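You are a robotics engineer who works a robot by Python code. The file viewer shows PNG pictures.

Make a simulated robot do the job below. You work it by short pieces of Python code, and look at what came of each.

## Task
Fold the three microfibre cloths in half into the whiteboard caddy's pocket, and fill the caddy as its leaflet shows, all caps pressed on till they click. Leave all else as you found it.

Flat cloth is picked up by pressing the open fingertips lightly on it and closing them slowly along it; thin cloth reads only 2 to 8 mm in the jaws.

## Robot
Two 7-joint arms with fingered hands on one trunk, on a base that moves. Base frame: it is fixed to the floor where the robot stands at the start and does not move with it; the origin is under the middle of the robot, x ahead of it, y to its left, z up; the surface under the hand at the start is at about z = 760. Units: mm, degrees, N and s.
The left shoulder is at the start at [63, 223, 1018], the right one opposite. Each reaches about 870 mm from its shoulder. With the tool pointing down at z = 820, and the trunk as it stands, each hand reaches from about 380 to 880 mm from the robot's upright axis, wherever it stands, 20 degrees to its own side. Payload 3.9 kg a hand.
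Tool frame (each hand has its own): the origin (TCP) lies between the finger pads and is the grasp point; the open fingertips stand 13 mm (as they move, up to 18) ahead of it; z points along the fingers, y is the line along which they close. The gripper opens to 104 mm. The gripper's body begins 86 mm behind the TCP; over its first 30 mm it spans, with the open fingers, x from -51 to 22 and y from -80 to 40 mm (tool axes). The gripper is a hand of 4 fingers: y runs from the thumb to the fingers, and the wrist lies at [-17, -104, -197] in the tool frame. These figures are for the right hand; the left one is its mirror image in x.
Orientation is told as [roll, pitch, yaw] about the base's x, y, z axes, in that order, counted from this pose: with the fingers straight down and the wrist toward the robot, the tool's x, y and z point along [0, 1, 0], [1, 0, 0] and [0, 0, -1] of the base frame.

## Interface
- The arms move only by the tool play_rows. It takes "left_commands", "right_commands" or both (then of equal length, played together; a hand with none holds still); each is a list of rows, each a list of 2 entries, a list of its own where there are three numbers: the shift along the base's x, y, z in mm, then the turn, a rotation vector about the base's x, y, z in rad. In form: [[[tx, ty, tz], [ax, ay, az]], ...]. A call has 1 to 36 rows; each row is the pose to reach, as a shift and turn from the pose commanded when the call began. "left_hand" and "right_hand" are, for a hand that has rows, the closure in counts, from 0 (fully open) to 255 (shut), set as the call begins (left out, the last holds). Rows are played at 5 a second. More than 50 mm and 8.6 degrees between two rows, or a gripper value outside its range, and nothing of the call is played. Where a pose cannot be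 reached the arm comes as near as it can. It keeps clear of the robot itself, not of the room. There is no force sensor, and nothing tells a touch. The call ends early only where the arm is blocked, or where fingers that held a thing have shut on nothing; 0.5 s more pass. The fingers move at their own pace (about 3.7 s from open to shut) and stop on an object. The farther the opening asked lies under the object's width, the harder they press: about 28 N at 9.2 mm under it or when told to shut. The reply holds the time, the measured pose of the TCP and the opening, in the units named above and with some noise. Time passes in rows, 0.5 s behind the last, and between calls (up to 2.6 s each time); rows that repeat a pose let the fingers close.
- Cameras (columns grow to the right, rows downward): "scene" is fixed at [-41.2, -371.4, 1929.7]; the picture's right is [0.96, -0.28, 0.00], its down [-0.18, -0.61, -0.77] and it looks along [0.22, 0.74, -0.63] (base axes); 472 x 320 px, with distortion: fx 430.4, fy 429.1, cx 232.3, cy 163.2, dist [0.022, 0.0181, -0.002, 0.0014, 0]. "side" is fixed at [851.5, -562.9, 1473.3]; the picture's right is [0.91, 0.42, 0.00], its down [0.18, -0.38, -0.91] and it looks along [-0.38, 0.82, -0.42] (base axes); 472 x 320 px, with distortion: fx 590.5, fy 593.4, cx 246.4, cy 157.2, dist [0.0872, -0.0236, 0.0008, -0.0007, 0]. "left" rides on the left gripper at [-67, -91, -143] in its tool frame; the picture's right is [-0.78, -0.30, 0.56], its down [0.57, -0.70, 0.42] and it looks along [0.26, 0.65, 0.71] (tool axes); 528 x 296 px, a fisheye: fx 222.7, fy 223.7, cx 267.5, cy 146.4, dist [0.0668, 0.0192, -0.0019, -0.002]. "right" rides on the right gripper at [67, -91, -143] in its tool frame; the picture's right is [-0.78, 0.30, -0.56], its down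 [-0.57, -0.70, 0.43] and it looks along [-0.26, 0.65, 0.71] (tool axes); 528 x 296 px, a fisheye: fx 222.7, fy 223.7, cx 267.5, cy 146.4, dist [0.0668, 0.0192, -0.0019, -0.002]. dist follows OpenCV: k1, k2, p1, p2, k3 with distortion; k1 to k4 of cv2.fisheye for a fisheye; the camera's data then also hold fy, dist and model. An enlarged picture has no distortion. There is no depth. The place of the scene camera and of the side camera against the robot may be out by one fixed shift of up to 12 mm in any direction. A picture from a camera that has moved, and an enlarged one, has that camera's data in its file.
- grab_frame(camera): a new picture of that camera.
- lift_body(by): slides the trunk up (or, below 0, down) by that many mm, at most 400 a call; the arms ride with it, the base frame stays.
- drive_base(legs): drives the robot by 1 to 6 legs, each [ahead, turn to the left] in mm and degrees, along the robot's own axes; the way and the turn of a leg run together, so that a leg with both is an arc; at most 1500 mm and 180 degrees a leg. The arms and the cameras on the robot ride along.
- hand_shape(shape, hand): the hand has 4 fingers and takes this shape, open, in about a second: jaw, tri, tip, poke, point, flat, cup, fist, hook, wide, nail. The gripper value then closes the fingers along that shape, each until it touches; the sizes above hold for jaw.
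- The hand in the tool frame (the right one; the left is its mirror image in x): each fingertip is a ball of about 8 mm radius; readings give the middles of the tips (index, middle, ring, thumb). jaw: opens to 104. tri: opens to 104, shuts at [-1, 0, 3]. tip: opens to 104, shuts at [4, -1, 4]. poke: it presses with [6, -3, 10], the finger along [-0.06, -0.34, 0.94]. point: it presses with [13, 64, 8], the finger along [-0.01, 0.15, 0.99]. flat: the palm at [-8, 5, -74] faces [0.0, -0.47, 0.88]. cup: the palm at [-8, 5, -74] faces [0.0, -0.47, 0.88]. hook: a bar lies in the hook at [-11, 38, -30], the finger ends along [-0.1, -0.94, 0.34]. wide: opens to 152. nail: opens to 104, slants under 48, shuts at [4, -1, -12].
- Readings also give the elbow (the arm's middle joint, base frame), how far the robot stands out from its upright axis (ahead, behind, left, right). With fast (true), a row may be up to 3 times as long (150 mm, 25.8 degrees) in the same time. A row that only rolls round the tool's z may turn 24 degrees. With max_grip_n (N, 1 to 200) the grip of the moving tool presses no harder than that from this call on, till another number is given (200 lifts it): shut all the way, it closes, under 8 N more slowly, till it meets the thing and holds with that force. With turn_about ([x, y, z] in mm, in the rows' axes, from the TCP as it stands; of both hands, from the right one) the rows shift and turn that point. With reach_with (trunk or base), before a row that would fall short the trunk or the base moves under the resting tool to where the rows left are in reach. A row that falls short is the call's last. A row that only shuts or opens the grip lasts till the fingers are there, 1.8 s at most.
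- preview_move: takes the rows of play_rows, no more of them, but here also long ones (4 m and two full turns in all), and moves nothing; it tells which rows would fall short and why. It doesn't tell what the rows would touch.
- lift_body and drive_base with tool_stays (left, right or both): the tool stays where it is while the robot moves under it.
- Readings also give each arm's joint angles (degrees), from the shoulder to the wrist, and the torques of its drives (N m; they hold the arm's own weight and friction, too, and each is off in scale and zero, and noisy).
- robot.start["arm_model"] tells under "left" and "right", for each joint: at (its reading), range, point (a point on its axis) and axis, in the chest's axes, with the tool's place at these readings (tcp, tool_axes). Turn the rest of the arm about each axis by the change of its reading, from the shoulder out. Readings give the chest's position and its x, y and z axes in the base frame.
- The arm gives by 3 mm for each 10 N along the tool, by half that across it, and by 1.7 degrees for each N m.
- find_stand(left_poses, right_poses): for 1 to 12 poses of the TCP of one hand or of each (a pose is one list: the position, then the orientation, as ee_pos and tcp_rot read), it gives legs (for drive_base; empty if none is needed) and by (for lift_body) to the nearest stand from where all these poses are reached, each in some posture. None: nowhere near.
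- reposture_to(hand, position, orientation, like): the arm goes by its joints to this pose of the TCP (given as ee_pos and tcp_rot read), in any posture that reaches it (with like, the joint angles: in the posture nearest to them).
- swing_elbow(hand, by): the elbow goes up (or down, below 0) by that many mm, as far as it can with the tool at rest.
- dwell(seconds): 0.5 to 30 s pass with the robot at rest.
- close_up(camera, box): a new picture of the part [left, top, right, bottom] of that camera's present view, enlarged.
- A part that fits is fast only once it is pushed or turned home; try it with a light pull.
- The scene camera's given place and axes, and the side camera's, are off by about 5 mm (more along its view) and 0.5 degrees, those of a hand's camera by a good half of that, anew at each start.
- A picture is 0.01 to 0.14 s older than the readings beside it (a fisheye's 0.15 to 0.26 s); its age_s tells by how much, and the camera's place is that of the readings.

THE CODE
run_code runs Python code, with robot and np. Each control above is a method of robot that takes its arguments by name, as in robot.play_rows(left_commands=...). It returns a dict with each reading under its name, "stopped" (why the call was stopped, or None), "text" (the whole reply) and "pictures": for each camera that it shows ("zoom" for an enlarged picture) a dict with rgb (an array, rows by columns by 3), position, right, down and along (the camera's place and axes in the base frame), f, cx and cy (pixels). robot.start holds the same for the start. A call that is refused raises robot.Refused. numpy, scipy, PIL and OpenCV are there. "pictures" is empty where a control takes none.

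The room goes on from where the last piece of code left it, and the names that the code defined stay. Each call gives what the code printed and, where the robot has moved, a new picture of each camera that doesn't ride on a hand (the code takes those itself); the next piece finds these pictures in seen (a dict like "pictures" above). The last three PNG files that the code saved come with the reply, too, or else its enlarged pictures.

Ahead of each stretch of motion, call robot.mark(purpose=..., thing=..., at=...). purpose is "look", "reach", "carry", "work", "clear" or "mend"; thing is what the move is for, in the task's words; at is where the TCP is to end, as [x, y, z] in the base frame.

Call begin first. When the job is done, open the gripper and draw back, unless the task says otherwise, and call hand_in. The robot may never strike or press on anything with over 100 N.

Request:
begin()

```text
The code runs in /workdir/runs/start0.
time_s: 0.0
left_ee_pos: [383.3, 474.6, 958.5]
left_tcp_rot: [-0.1, 0.1, 0.6]
left_width: 103.7
left_shape: jaw
left_fingertips: [[-12.7, 58.5, 3.6], [11.1, 60.0, 4.3], [34.6, 60.0, 0.4], [0.6, -60.4, 0.3]]
left_joint angles: [-20.3, 64.2, 56.3, 131.3, 81.6, -95.9, 15.8]
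left_joint torques: [3.94, 10.43, 6.83, 1.1, -0.8, 0.77, -0.03]
left_elbow: [16.0, 492.0, 920.1]
right_ee_pos: [514.2, 57.8, 925.7]
right_tcp_rot: [-0.3, 0.0, -0.2]
right_width: 103.7
right_shape: jaw
right_fingertips: [[12.0, 58.3, 3.4], [-11.2, 60.4, 4.5], [-34.9, 59.1, -0.2], [0.1, -60.1, 1.0]]
right_joint angles: [93.9, 41.3, -64.1, 99.1, -114.1, 91.4, -104.6]
right_joint torques: [17.87, 4.51, 6.32, -2.93, 0.2, -0.07, -0.03]
right_elbow: [363.8, -297.1, 1096.0]
trunk travel left (down, up): [-470.0, 470.0]
robot x, y, heading: [-0.5, 3.0, 0.0]
stands out: [590.0, 240.0, 560.0, 360.0]
chest position: [0.4, 0.2, 1016.7]
chest axes: [[1.0, 0.0, -0.0001], [0.0, 1.0, -0.0002], [0.0001, 0.0002, 1.0]]
at 0 s; pictures: scene, side
```

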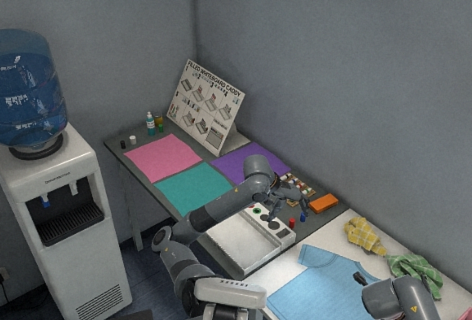

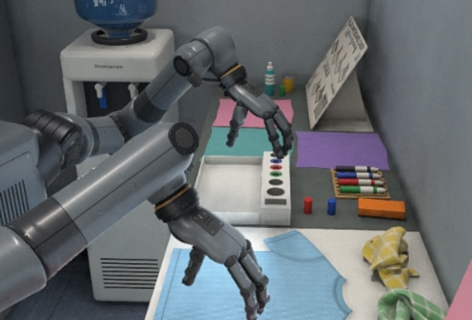

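```python
import json
from PIL import Image
def save(p,name,s=1):
    im=Image.fromarray(p['rgb'])
    if s!=1: im=im.resize((int(im.width*s),int(im.height*s)),Image.LANCZOS)
    im.save(name)
print({k:v for k,v in robot.start.items() if k not in('pictures',)})
r=robot.close_up(camera='scene',box=[160,50,255,160]); save(r['pictures']['zoom'],'a.png'); print(r['text'])
print({k:(v if k!='rgb' else v.shape) for k,v in r['pictures']['zoom'].items()})
r=robot.close_up(camera='scene',box=[100,90,350,290]); save(r['pictures']['zoom'],'b.png')
r=robot.close_up(camera='side',box=[180,50,430,250]); save(r['pictures']['zoom'],'c.png')
```

```text
{'stopped': None, 'text': 'time_s: 0.0\nleft_ee_pos: [383.3, 474.6, 958.5]\nleft_tcp_rot: [-0.1, 0.1, 0.6]\nleft_width: 103.7\nleft_shape: jaw\nleft_fingertips: [[-12.7, 58.5, 3.6], [11.1, 60.0, 4.3], [34.6, 60.0, 0.4], [0.6, -60.4, 0.3]]\nleft_joint angles: [-20.3, 64.2, 56.3, 131.3, 81.6, -95.9, 15.8]\nleft_joint torques: [3.94, 10.43, 6.83, 1.1, -0.8, 0.77, -0.03]\nleft_elbow: [16.0, 492.0, 920.1]\nright_ee_pos: [514.2, 57.8, 925.7]\nright_tcp_rot: [-0.3, 0.0, -0.2]\nright_width: 103.7\nright_shape: jaw\nright_fingertips: [[12.0, 58.3, 3.4], [-11.2, 60.4, 4.5], [-34.9, 59.1, -0.2], [0.1, -60.1, 1.0]]\nright_joint angles: [93.9, 41.3, -64.1, 99.1, -114.1, 91.4, -104.6]\nright_joint torques: [17.87, 4.51, 6.32, -2.93, 0.2, -0.07, -0.03]\nright_elbow: [363.8, -297.1, 1096.0]\ntrunk travel left (down, up): [-470.0, 470.0]\nrobot x, y, heading: [-0.5, 3.0, 0.0]\nstands out: [590.0, 240.0, 560.0, 360.0]\nchest position: [0.4, 0.2, 1016.7]\nchest axes: [[1.0, 0.0, -0.0001], [0.0, 1.0, -0.0002], [0.0001, 0.0002, 1.0]]', 'time_s': 0.0, 'left_ee_pos': [383.3, 474.6, 958.5], 'left_tcp_rot': [-0.1, 0.1, 0.6], 'left_width': 103.7, 'left_shape': 'jaw',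 'left_fingertips': [[-12.7, 58.5, 3.6], [11.1, 60.0, 4.3], [34.6, 60.0, 0.4], [0.6, -60.4, 0.3]], 'left_joint angles': [-20.3, 64.2, 56.3, 131.3, 81.6, -95.9, 15.8], 'left_joint torques': [3.94, 10.43, 6.83, 1.1, -0.8, 0.77, -0.03], 'left_elbow': [16.0, 492.0, 920.1], 'right_ee_pos': [514.2, 57.8, 925.7], 'right_tcp_rot': [-0.3, 0.0, -0.2], 'right_width': 103.7, 'right_shape': 'jaw', 'right_fingertips': [[12.0, 58.3, 3.4], [-11.2, 60.4, 4.5], [-34.9, 59.1, -0.2], [0.1, -60.1, 1.0]], 'right_joint angles': [93.9, 41.3, -64.1, 99.1, -114.1, 91.4, -104.6], 'right_joint torques': [17.87, 4.51, 6.32, -2.93, 0.2, -0.07, -0.03], 'right_elbow': [363.8, -297.1, 1096.0], 'trunk travel left (down, up)': [-470.0, 470.0], 'robot x, y, heading': [-0.5, 3.0, 0.0], 'stands out': [590.0, 240.0, 560.0, 360.0], 'chest position': [0.4, 0.2, 1016.7], 'chest axes': [[1.0, 0.0, -0.0001], [0.0, 1.0, -0.0002], [0.0001, 0.0002, 1.0]], 'arm_model': {'left': {'at': [-20.32, 64.2, 56.29, 131.29, 81.56, -95.89, 15.78], 'range': [[-66.0, 170.0], [-23.0, 147.0], [-147.0, 147.0], [2.0, 144.0], [-164.0, 164.0], [-115.0, 115.0], [-172.0, 172.0]], 'point': [[69.9, 153.4, 0.1], [62.7, 222.5, 1.3], [42.2, 299.5, -32.9], [16.1, 492.1, -97.0], [102.2, 491.7, -23.7], [278.6, 490.2, 138.7], [311.6, 490.5, 94.7]], 'axis': [[0.0, -0.9553, -0.2957], [0.9378, 0.1027, -0.3316], [0.2368, -0.8878, 0.3946], [0.6393, -0.1635, -0.7514], [-0.7059, 0.2626, -0.6578], [-0.2078, -0.9646, -0.1621], [-0.601, -0.0048, 0.7992]], 'slides': [False, False, False, False, False, False, False], 'tcp': [383.0, 474.2, -57.9], 'tool_axes': [[-0.0099, 1.0, -0.0014], [1.0, 0.0099, -0.001], [-0.001, -0.0014, -1.0]]}, 'right': {'at': [93.86, 41.29, -64.15, 99.06, -114.14, 91.35, -104.58], 'range': [[-66.0, 170.0], [-23.0, 147.0], [-147.0, 147.0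], [2.0, 144.0], [-164.0, 164.0], [-115.0, 115.0], [-172.0, 172.0]], 'point': [[69.9, -153.7, 0.1], [90.4, -216.7, 21.0], [169.4, -249.0, 36.6], [363.8, -296.9, 78.8], [412.8, -198.0, 103.1], [409.3, 41.8, 105.6], [442.4, 41.5, 61.7]], 'axis': [[0.0, -0.9554, 0.2954], [0.0675, -0.2947, -0.9532], [0.9107, -0.372, 0.1795], [-0.2384, -0.1186, 0.9639], [0.1897, 0.9677, 0.166], [-0.7716, 0.2515, -0.5843], [0.6025, -0.0056, -0.7981]], 'slides': [False, False, False, False, False, False, False], 'tcp': [513.9, 57.4, -91.0], 'tool_axes': [[0.0032, 1.0, -0.0046], [1.0, -0.0032, 0.0009], [0.0009, -0.0046, -1.0]]}}}
2.90 times; it has an f, cx and cy of its own
{'position': array([ -41.2, -371.4, 1929.7]), 'right': array([ 0.9595, -0.2819,  0.    ]), 'down': array([-0.1782, -0.6066, -0.7747]), 'along': array([ 0.2184,  0.7433, -0.6323]), 'f': 1247.3, 'cx': 307.8, 'cy': 328.0, 'age_s': 0.031, 'rgb': (319, 472, 3)}
at 0 s; pictures: a.png, b.png, c.png
```

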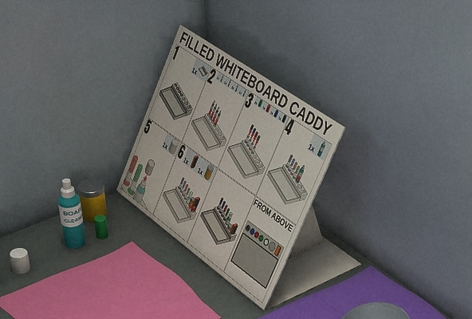

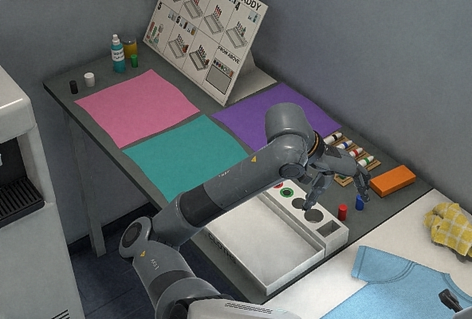

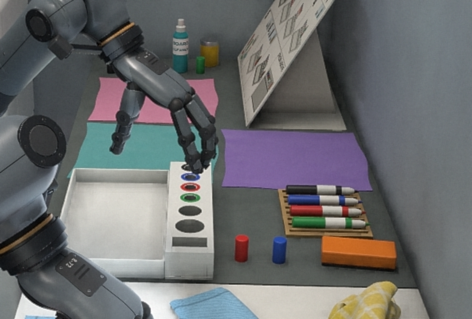

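```python
def zoom(cam,box,name,s=2):
    r=robot.close_up(camera=cam,box=box); p=r['pictures']['zoom']; save(p,name,s); return p
p=zoom('scene',[172,55,248,110],'a.png',2.5)
p=zoom('scene',[162,85,238,135],'b.png',2.5)
p=zoom('scene',[172,108,248,160],'c.png',2.5)
```

```text
at 0 s; pictures: a.png, b.png, c.png
```

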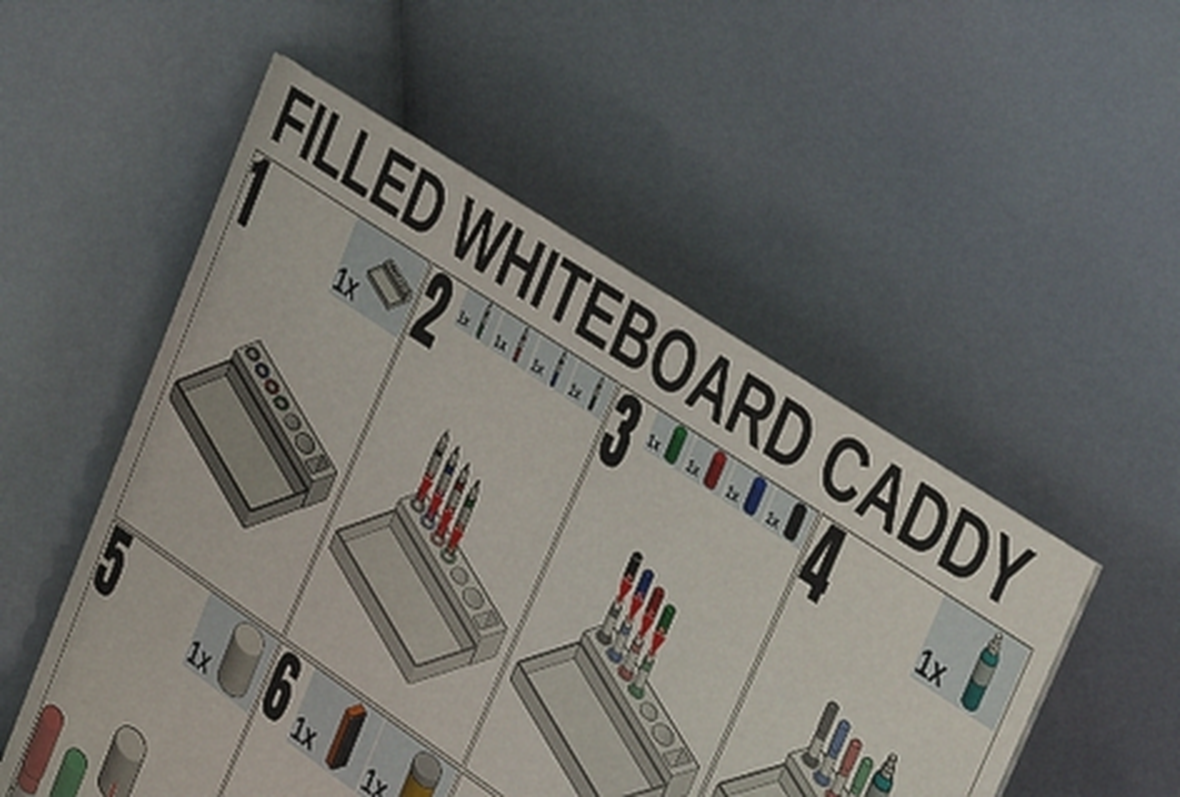

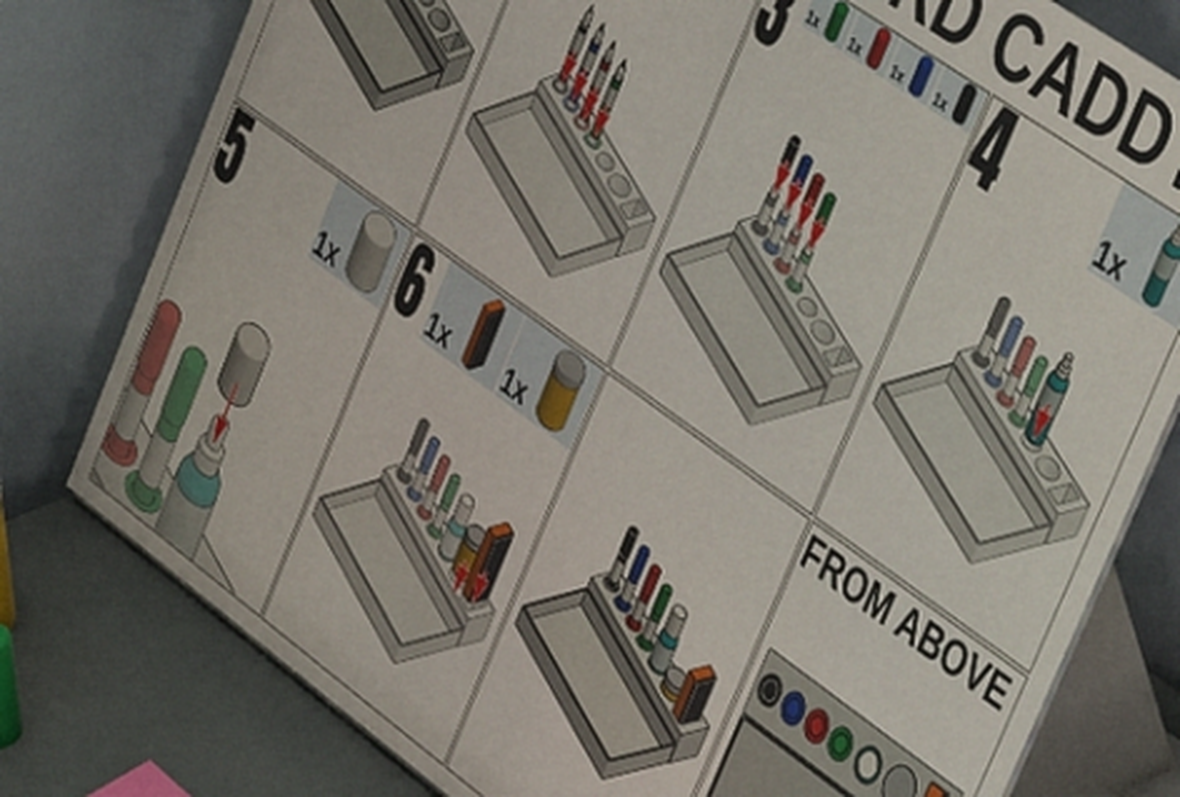

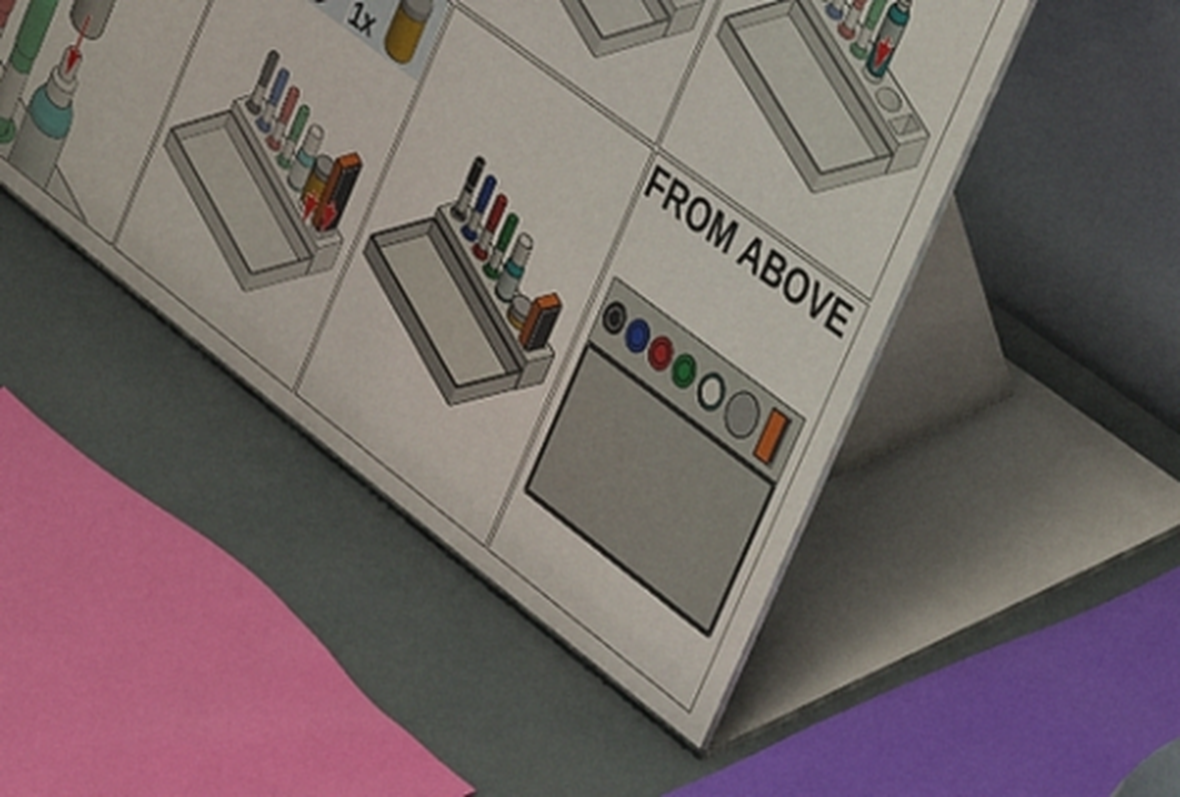

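```python
for c in ['left','right']:
    r=robot.grab_frame(camera=c); p=r['pictures'][c]; save(p,c+'.png',2); print({k:(v if k!='rgb' else v.shape) for k,v in p.items()})
```

```text
{'position': array([ 292.7,  407.2, 1101.6]), 'right': array([-0.2878, -0.7806, -0.5548]), 'down': array([-0.708 ,  0.5635, -0.4257]), 'along': array([ 0.645 ,  0.2702, -0.7149]), 'f': 222.7, 'cx': 267.5, 'cy': 146.4, 'fy': 223.7, 'dist': array([ 0.0668,  0.0192, -0.0019, -0.002 ]), 'model': 'fisheye', 'age_s': 0.17, 'rgb': (296, 528, 3)}
{'position': array([ 423.5,  125.9, 1067.5]), 'right': array([ 0.2939, -0.7731,  0.5621]), 'down': array([-0.7019, -0.5737, -0.422 ]), 'along': array([ 0.6487, -0.2706, -0.7113]), 'f': 222.7, 'cx': 267.5, 'cy': 146.4, 'fy': 223.7, 'dist': array([ 0.0668,  0.0192, -0.0019, -0.002 ]), 'model': 'fisheye', 'age_s': 0.183, 'rgb': (296, 528, 3)}
at 0 s; pictures: left.png, right.png
```

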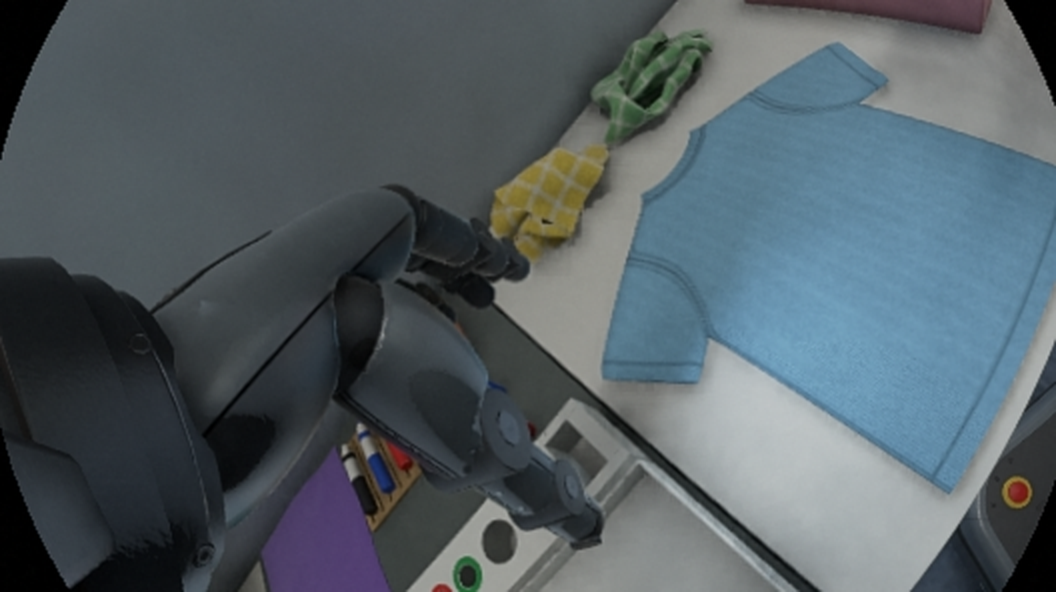

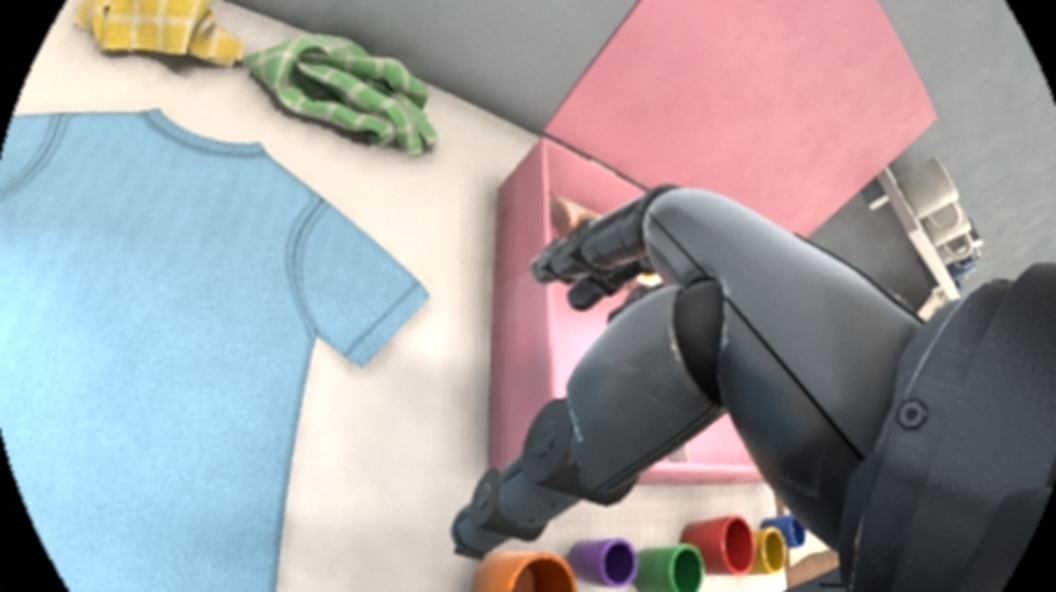

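```python
import cv2
from scipy.spatial.transform import Rotation as Rot
def ray(p,u,v):
    f=p['f']; fy=p.get('fy',f)
    K=np.array([[f,0,p['cx']],[0,fy,p['cy']],[0,0,1.]])
    pt=np.array([[[u,v]]],float)
    if p.get('model')=='fisheye':
        x,y=cv2.fisheye.undistortPoints(pt,K,np.array(p['dist'],float))[0,0]
    elif 'dist' in p and p['dist'] is not None:
        x,y=cv2.undistortPoints(pt,K,np.array(p['dist'],float))[0,0]
    else:
        x,y=(u-p['cx'])/f,(v-p['cy'])/fy
    d=x*np.array(p['right'])+y*np.array(p['down'])+np.array(p['along'])
    return np.array(p['position'],float), d/np.linalg.norm(d)
def onz(p,u,v,z,s=1):
    u=(u+.5)/s-.5; v=(v+.5)/s-.5
    o,d=ray(p,u,v); return o+d*(z-o[2])/d[2]
def tri(*obs):
    A=np.zeros((3,3));b=np.zeros(3);R=[]
    for ob in obs:
        p,u,v=ob[:3]; s=ob[3] if len(ob)>3 else 1
        o,d=ray(p,(u+.5)/s-.5,(v+.5)/s-.5); M=np.eye(3)-np.outer(d,d); A+=M;b+=M@o;R.append((o,M))
    X=np.linalg.solve(A,b)
    return X.round(1),[round(float(np.linalg.norm(M@(X-o))),1) for o,M in R]
def proj(p,X,s=1):
    X=np.atleast_2d(np.array(X,float))-np.array(p['position'])
    c=np.stack([X@np.array(p['right']),X@np.array(p['down']),X@np.array(p['along'])],1)
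    f=p['f']; fy=p.get('fy',f)
    if p.get('model')=='fisheye':
        r=np.hypot(c[:,0],c[:,1]); th=np.arctan2(r,c[:,2]); k=p['dist']
        td=th*(1+k[0]*th**2+k[1]*th**4+k[2]*th**6+k[3]*th**8)
        uv=np.stack([f*td*c[:,0]/r+p['cx'],fy*td*c[:,1]/r+p['cy']],1)
    elif 'dist' in p and p['dist'] is not None:
        K=np.array([[f,0,p['cx']],[0,fy,p['cy']],[0,0,1.]])
        uv=cv2.projectPoints(c,np.zeros(3),np.zeros(3),K,np.array(p['dist'],float))[0][:,0]
    else:
        uv=np.stack([f*c[:,0]/c[:,2]+p['cx'],fy*c[:,1]/c[:,2]+p['cy']],1)
    return (uv+.5)*s-.5
np.set_printoptions(precision=1,suppress=True,linewidth=150)
Z={}
Z['sc_far']=zoom('scene',[100,100,180,160],'a.png',2.5)
Z['sd_far']=zoom('side',[215,52,305,112],'b.png',2.5)
Z['sd_caddy']=zoom('side',[195,140,315,230],'c.png',2.5)
```

```text
at 0 s; pictures: a.png, b.png, c.png
```

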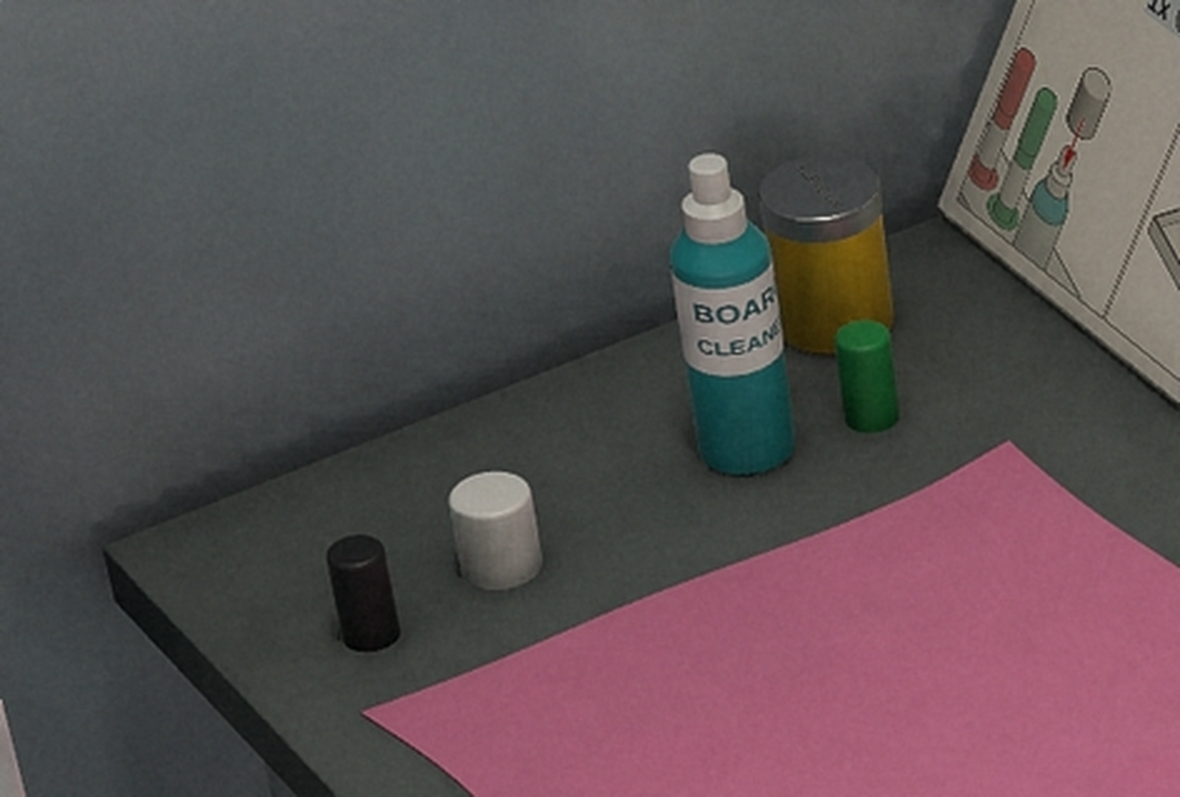

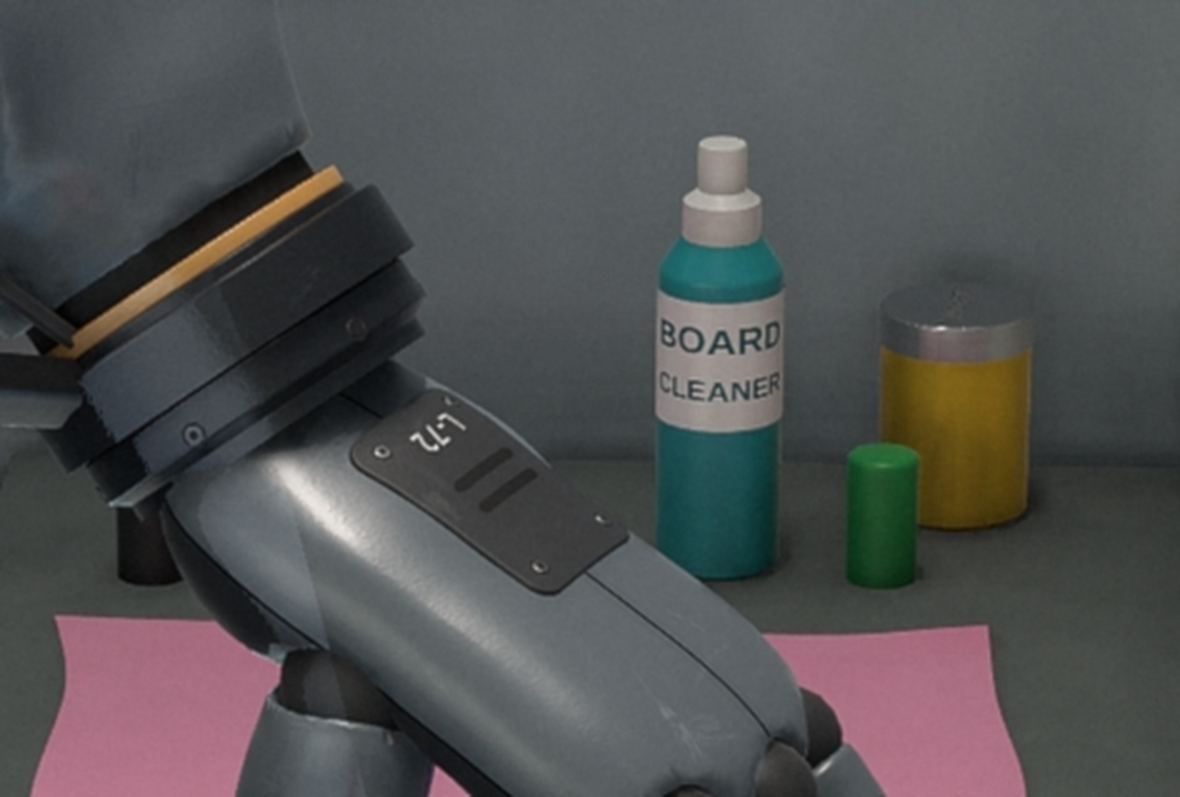

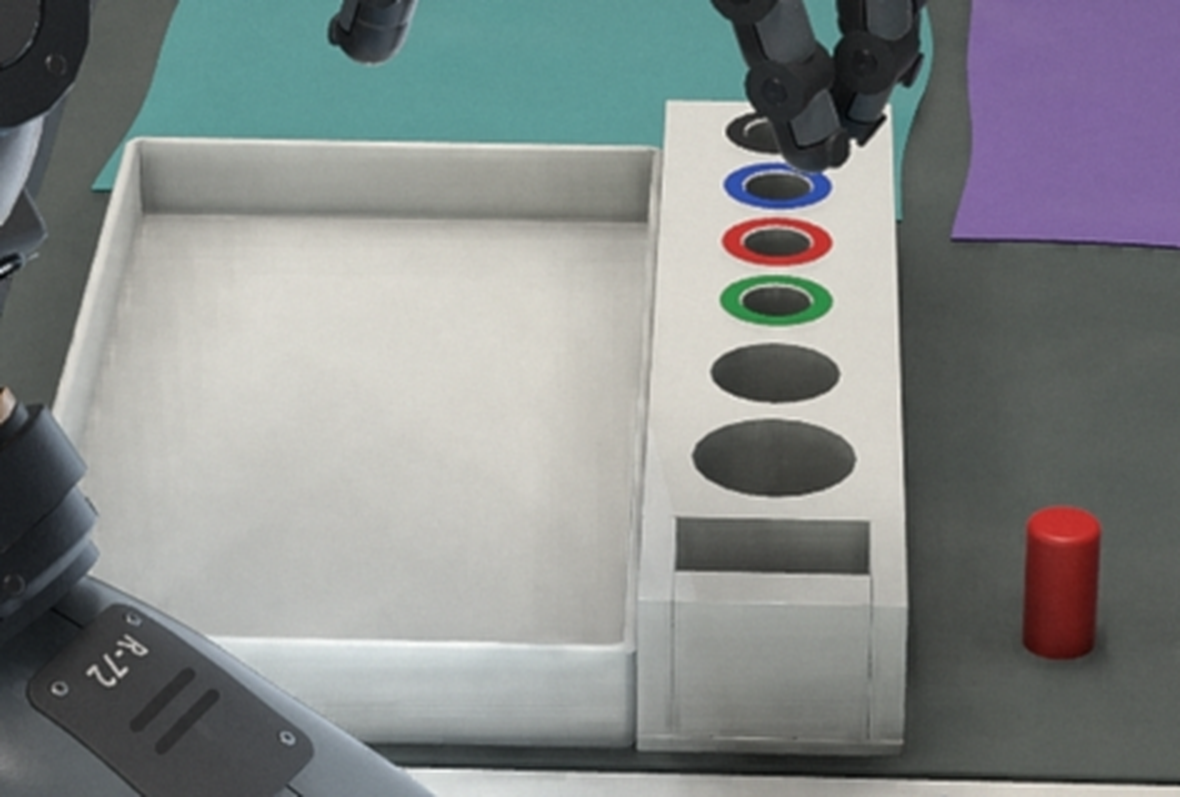

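```python
Z['sd_mark']=zoom('side',[295,150,415,230],'a.png',2.5)
Z['sc_mark']=zoom('scene',[265,160,355,235],'b.png',2.5)
Z['sc_caddy']=zoom('scene',[185,190,310,285],'c.png',2.5)
```

```text
at 0 s; pictures: a.png, b.png, c.png
```

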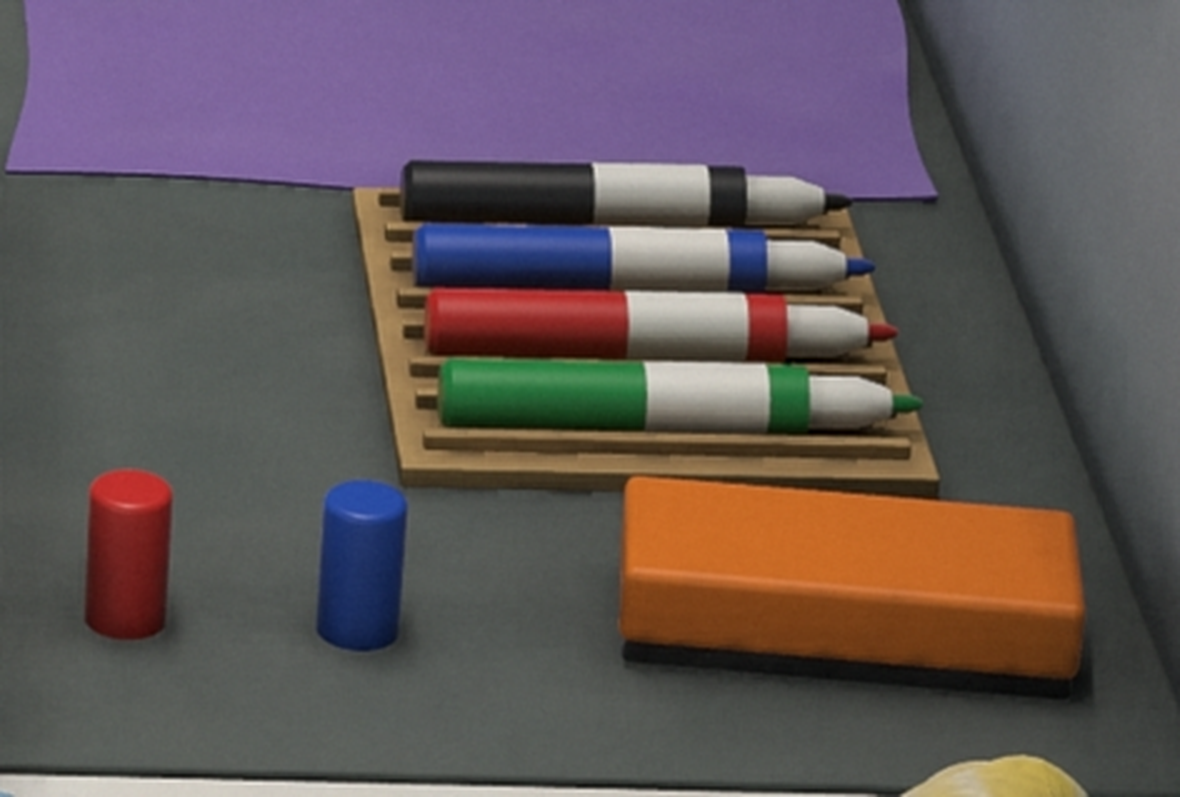

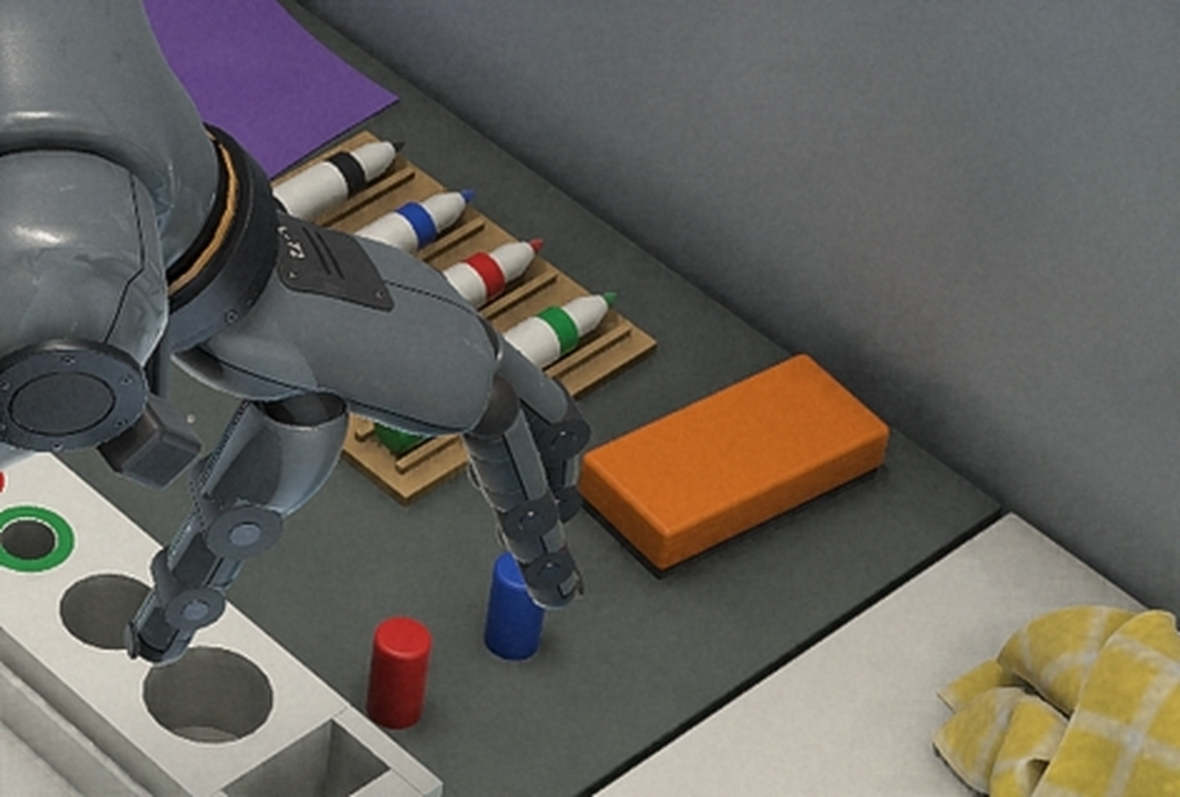

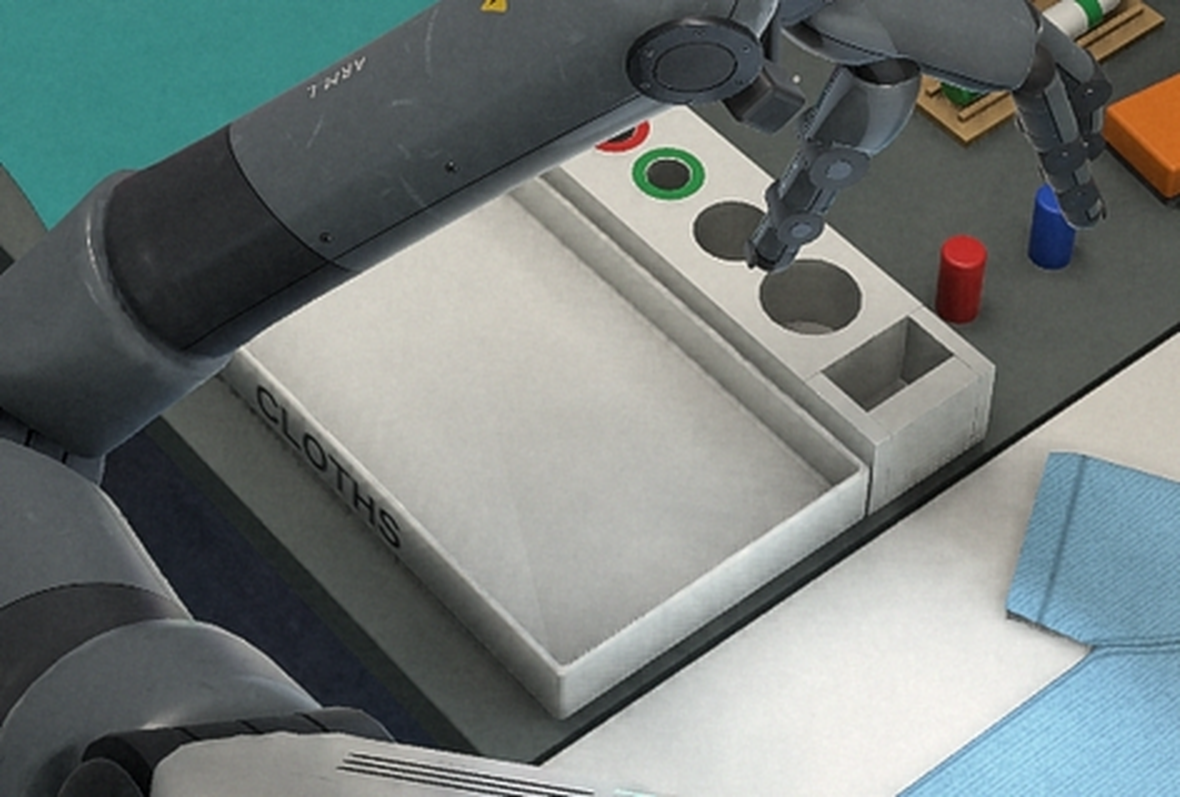

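```python
Z['sc_cl']=zoom('scene',[115,120,300,230],'a.png',2.5)
Z['sd_cl']=zoom('side',[190,80,400,190],'b.png',2.5)
Z['sc_all']=zoom('scene',[0,0,472,320],'c.png',2.5)
```

```text
at 0 s; pictures: a.png, b.png, c.png
```

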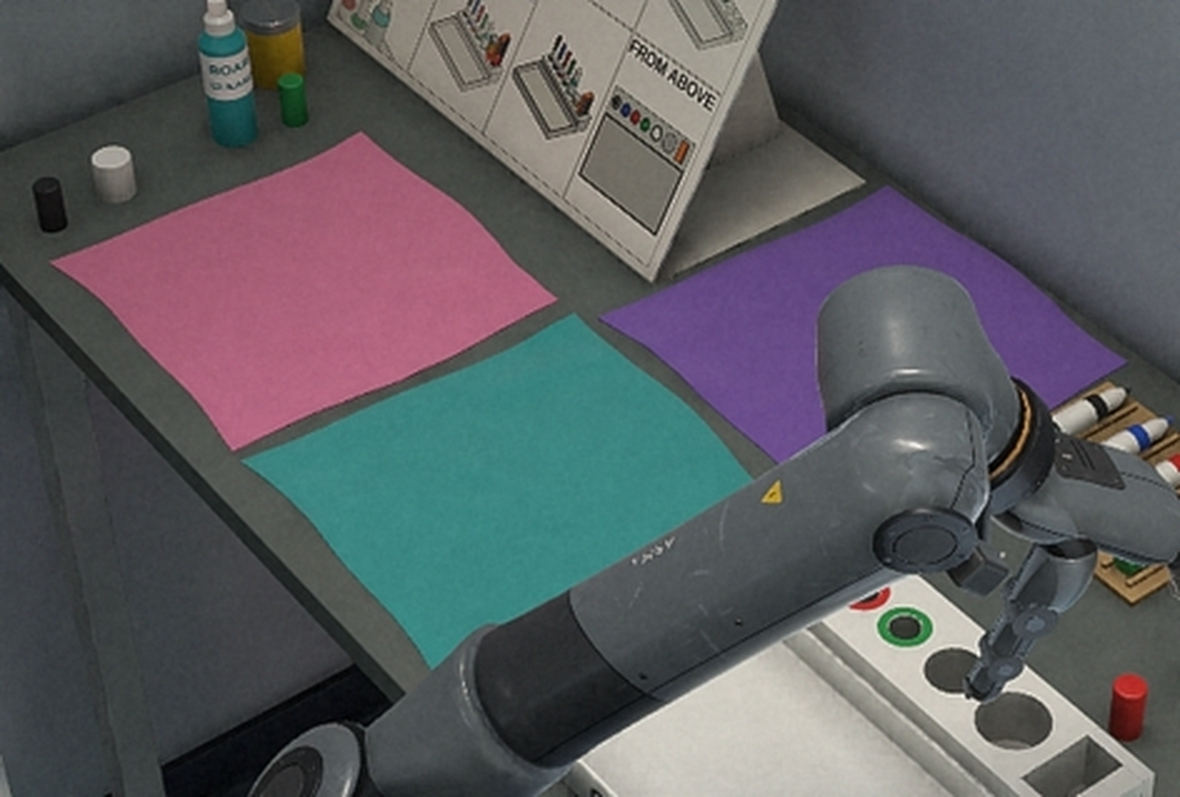

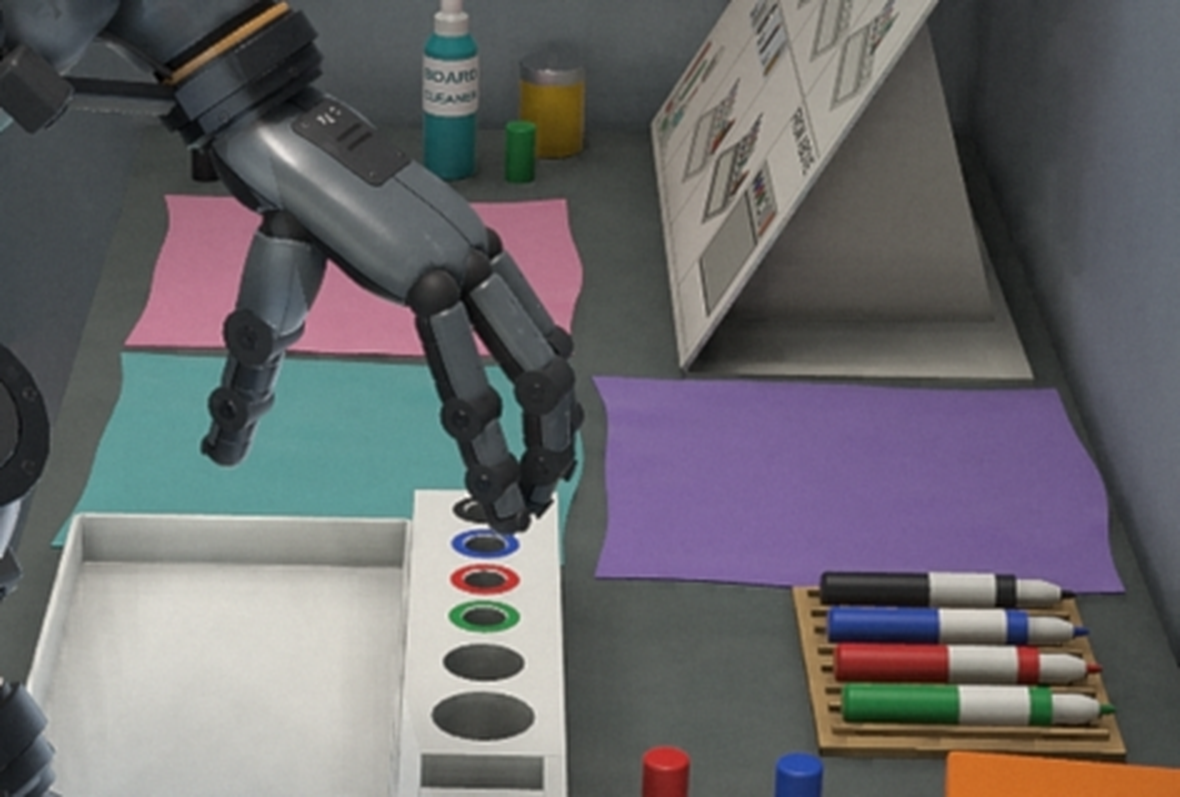

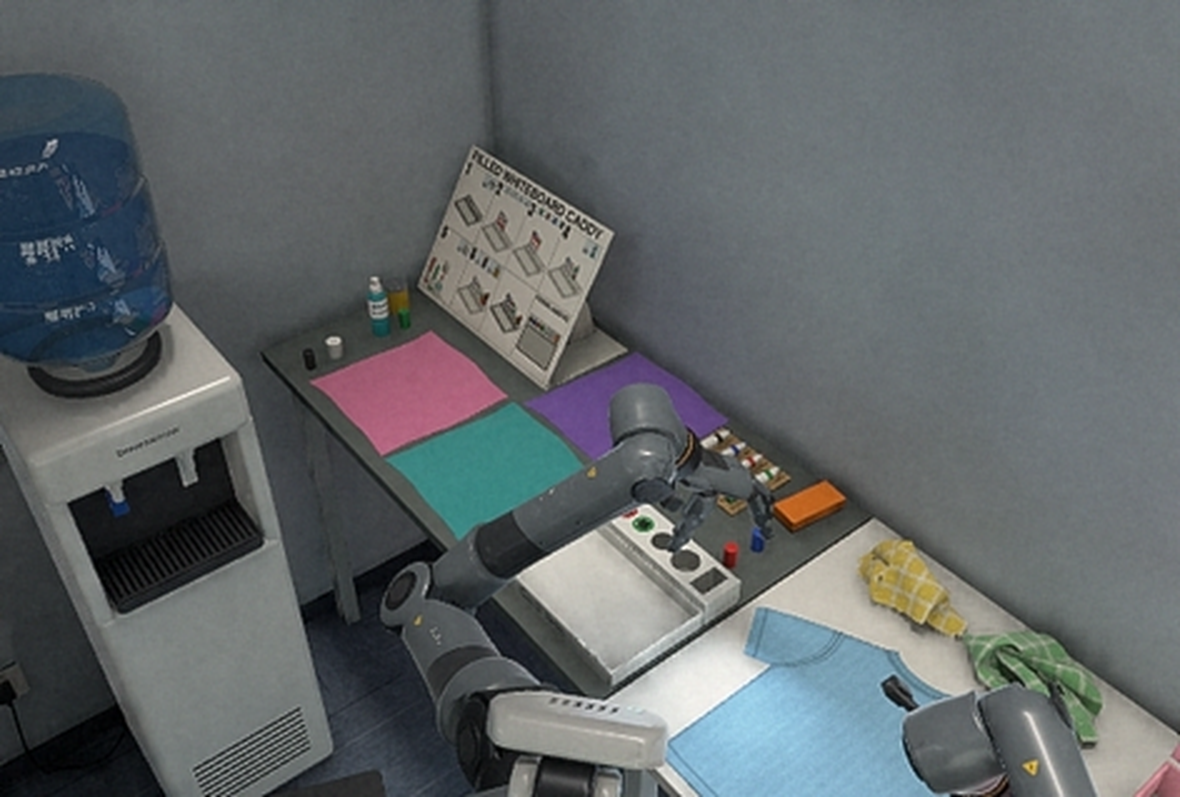

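```python
S=2.5
def T(a,ua,va,b,ub,vb): return tri((Z[a],ua,va,S),(Z[b],ub,vb,S))
print('pink far-left',T('sc_far',362,713,'sd_far',54,616))
print('pink far-right',T('sc_far',1010,441,'sd_far',989,626))
print('pink near-left',T('sc_cl',233,450,'sd_cl',125,346))
print('teal far-left',T('sc_cl',241,461,'sd_cl',122,353))
print('teal near-left',T('sc_cl',432,669,'sd_cl',52,545))
print('purple far-left',T('sc_cl',598,319,'sd_cl',593,377))
print('purple far-right',T('sc_cl',886,185,'sd_cl',1056,390))
print('purple near-right',T('sc_mark',400,99,'sd_mark',938,197))
print('bottle top',T('sc_far',708,165,'sd_far',723,144))
print('jar top',T('sc_far',820,188,'sd_far',957,303))
print('green cap top',T('sc_far',863,335,'sd_far',883,456))
print('red cap top',T('sc_mark',402,635,'sd_mark',131,487))
print('green hole',T('sc_caddy',668,174,'sd_caddy',776,300))
print('jar hole',T('sc_caddy',810,297,'sd_caddy',774,457))
print('slot c1',T('sc_caddy',820,373,'sd_caddy',677,517))
print('slot c2',T('sc_caddy',908,316,'sd_caddy',870,520))
print('slot c3',T('sc_caddy',954,355,'sd_caddy',870,574))
print('slot c4',T('sc_caddy',867,412,'sd_caddy',675,571))
print('blk tip',T('sc_mark',405,145,'sd_mark',852,202))
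print('blu tip',T('sc_mark',474,193,'sd_mark',875,267))
print('red tip',T('sc_mark',543,242,'sd_mark',897,332))
print('grn tip',T('sc_mark',617,296,'sd_mark',922,403))
print('eraser',T('sc_mark',803,354,'sd_mark',1075,513),T('sc_mark',889,430,'sd_mark',1083,609),T('sc_mark',667,534,'sd_mark',623,573),T('sc_mark',583,456,'sd_mark',628,478))
print('rack',T('sc_mark',656,345,'sd_mark',938,480),T('sc_mark',407,497,'sd_mark',401,471))
print('leaflet',T('sc_cl',654,282,'sd_cl',683,371),T('sc_cl',865,182,'sd_cl',1032,377))
```

```text
pink far-left (array([ -78.3, 1218.7,  759. ]), [9.4, 9.4])
pink far-right (array([ 158.8, 1313. ,  760.1]), [10.0, 10.0])
pink near-left (array([ 15.6, 986.7, 758.1]), [7.9, 7.9])
teal far-left (array([ 19.3, 975.3, 758.2]), [8.4, 8.4])
teal near-left (array([ 97.5, 759.5, 752.2]), [1.7, 1.7])
purple far-left (array([ 273.5, 1052.4,  757.5]), [9.2, 9.2])
purple far-right (array([ 511.3, 1144.5,  756. ]), [9.1, 9.1])
purple near-right (array([601.5, 906.6, 757.4]), [8.2, 8.2])
bottle top (array([  68.7, 1336.4,  877.9]), [9.9, 9.9])
jar top (array([ 111.7, 1406.1,  818.5]), [10.5, 10.5])
green cap top (array([ 114.5, 1345.1,  792.9]), [9.7, 9.7])
red cap top (array([472.8, 604.1, 791.1]), [6.5, 6.5])
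green hole (array([361.7, 674.6, 801.2]), [7.0, 7.0])
jar hole (array([395.8, 589.3, 800.6]), [6.7, 6.7])
slot c1 (array([384.9, 548.7, 800.3]), [6.7, 6.7])
slot c2 (array([431.6, 567.6, 800.6]), [6.7, 6.7])
slot c3 (array([441.7, 541.9, 800.4]), [6.5, 6.5])
slot c4 (array([395.5, 523.1, 800.3]), [6.2, 6.2])
blk tip (array([585.6, 866.1, 770.6]), [8.4, 8.4])
blu tip (array([600. , 831.8, 770.3]), [7.9, 7.9])
red tip (array([613.6, 797.4, 770.5]), [7.6, 7.6])
grn tip (array([627.9, 761.4, 770.6]), [7.7, 7.7])
eraser (array([675.9, 705.2, 778.7]), [7.8, 7.8]) (array([686.9, 658.9, 779.7]), [7.5, 7.5]) (array([585.8, 631.7, 780.4]), [6.4, 6.4]) (array([574.5, 677.3, 779.7]), [7.0, 7.0])
rack (array([636.9, 743. , 759.7]), [7.8, 7.8]) (array([514.4, 692.8, 760.5]), [6.6, 6.6])
leaflet (array([ 318.8, 1075.3,  761. ]), [8.3, 8.3]) (array([ 496.5, 1148.1,  759.6]), [9.5, 9.5])
at 0 s; pictures: none, as the robot has not moved
```

```python
Z['l_caddy']=zoom('left',[160,185,340,296],'a.png',2.5)
Z['l_shirt']=zoom('left',[280,10,500,260],'b.png',2.5)
Z['r_shirt']=zoom('right',[10,30,290,210],'c.png',2.5)
```

```text
at 0 s; pictures: a.png, b.png, c.png
```

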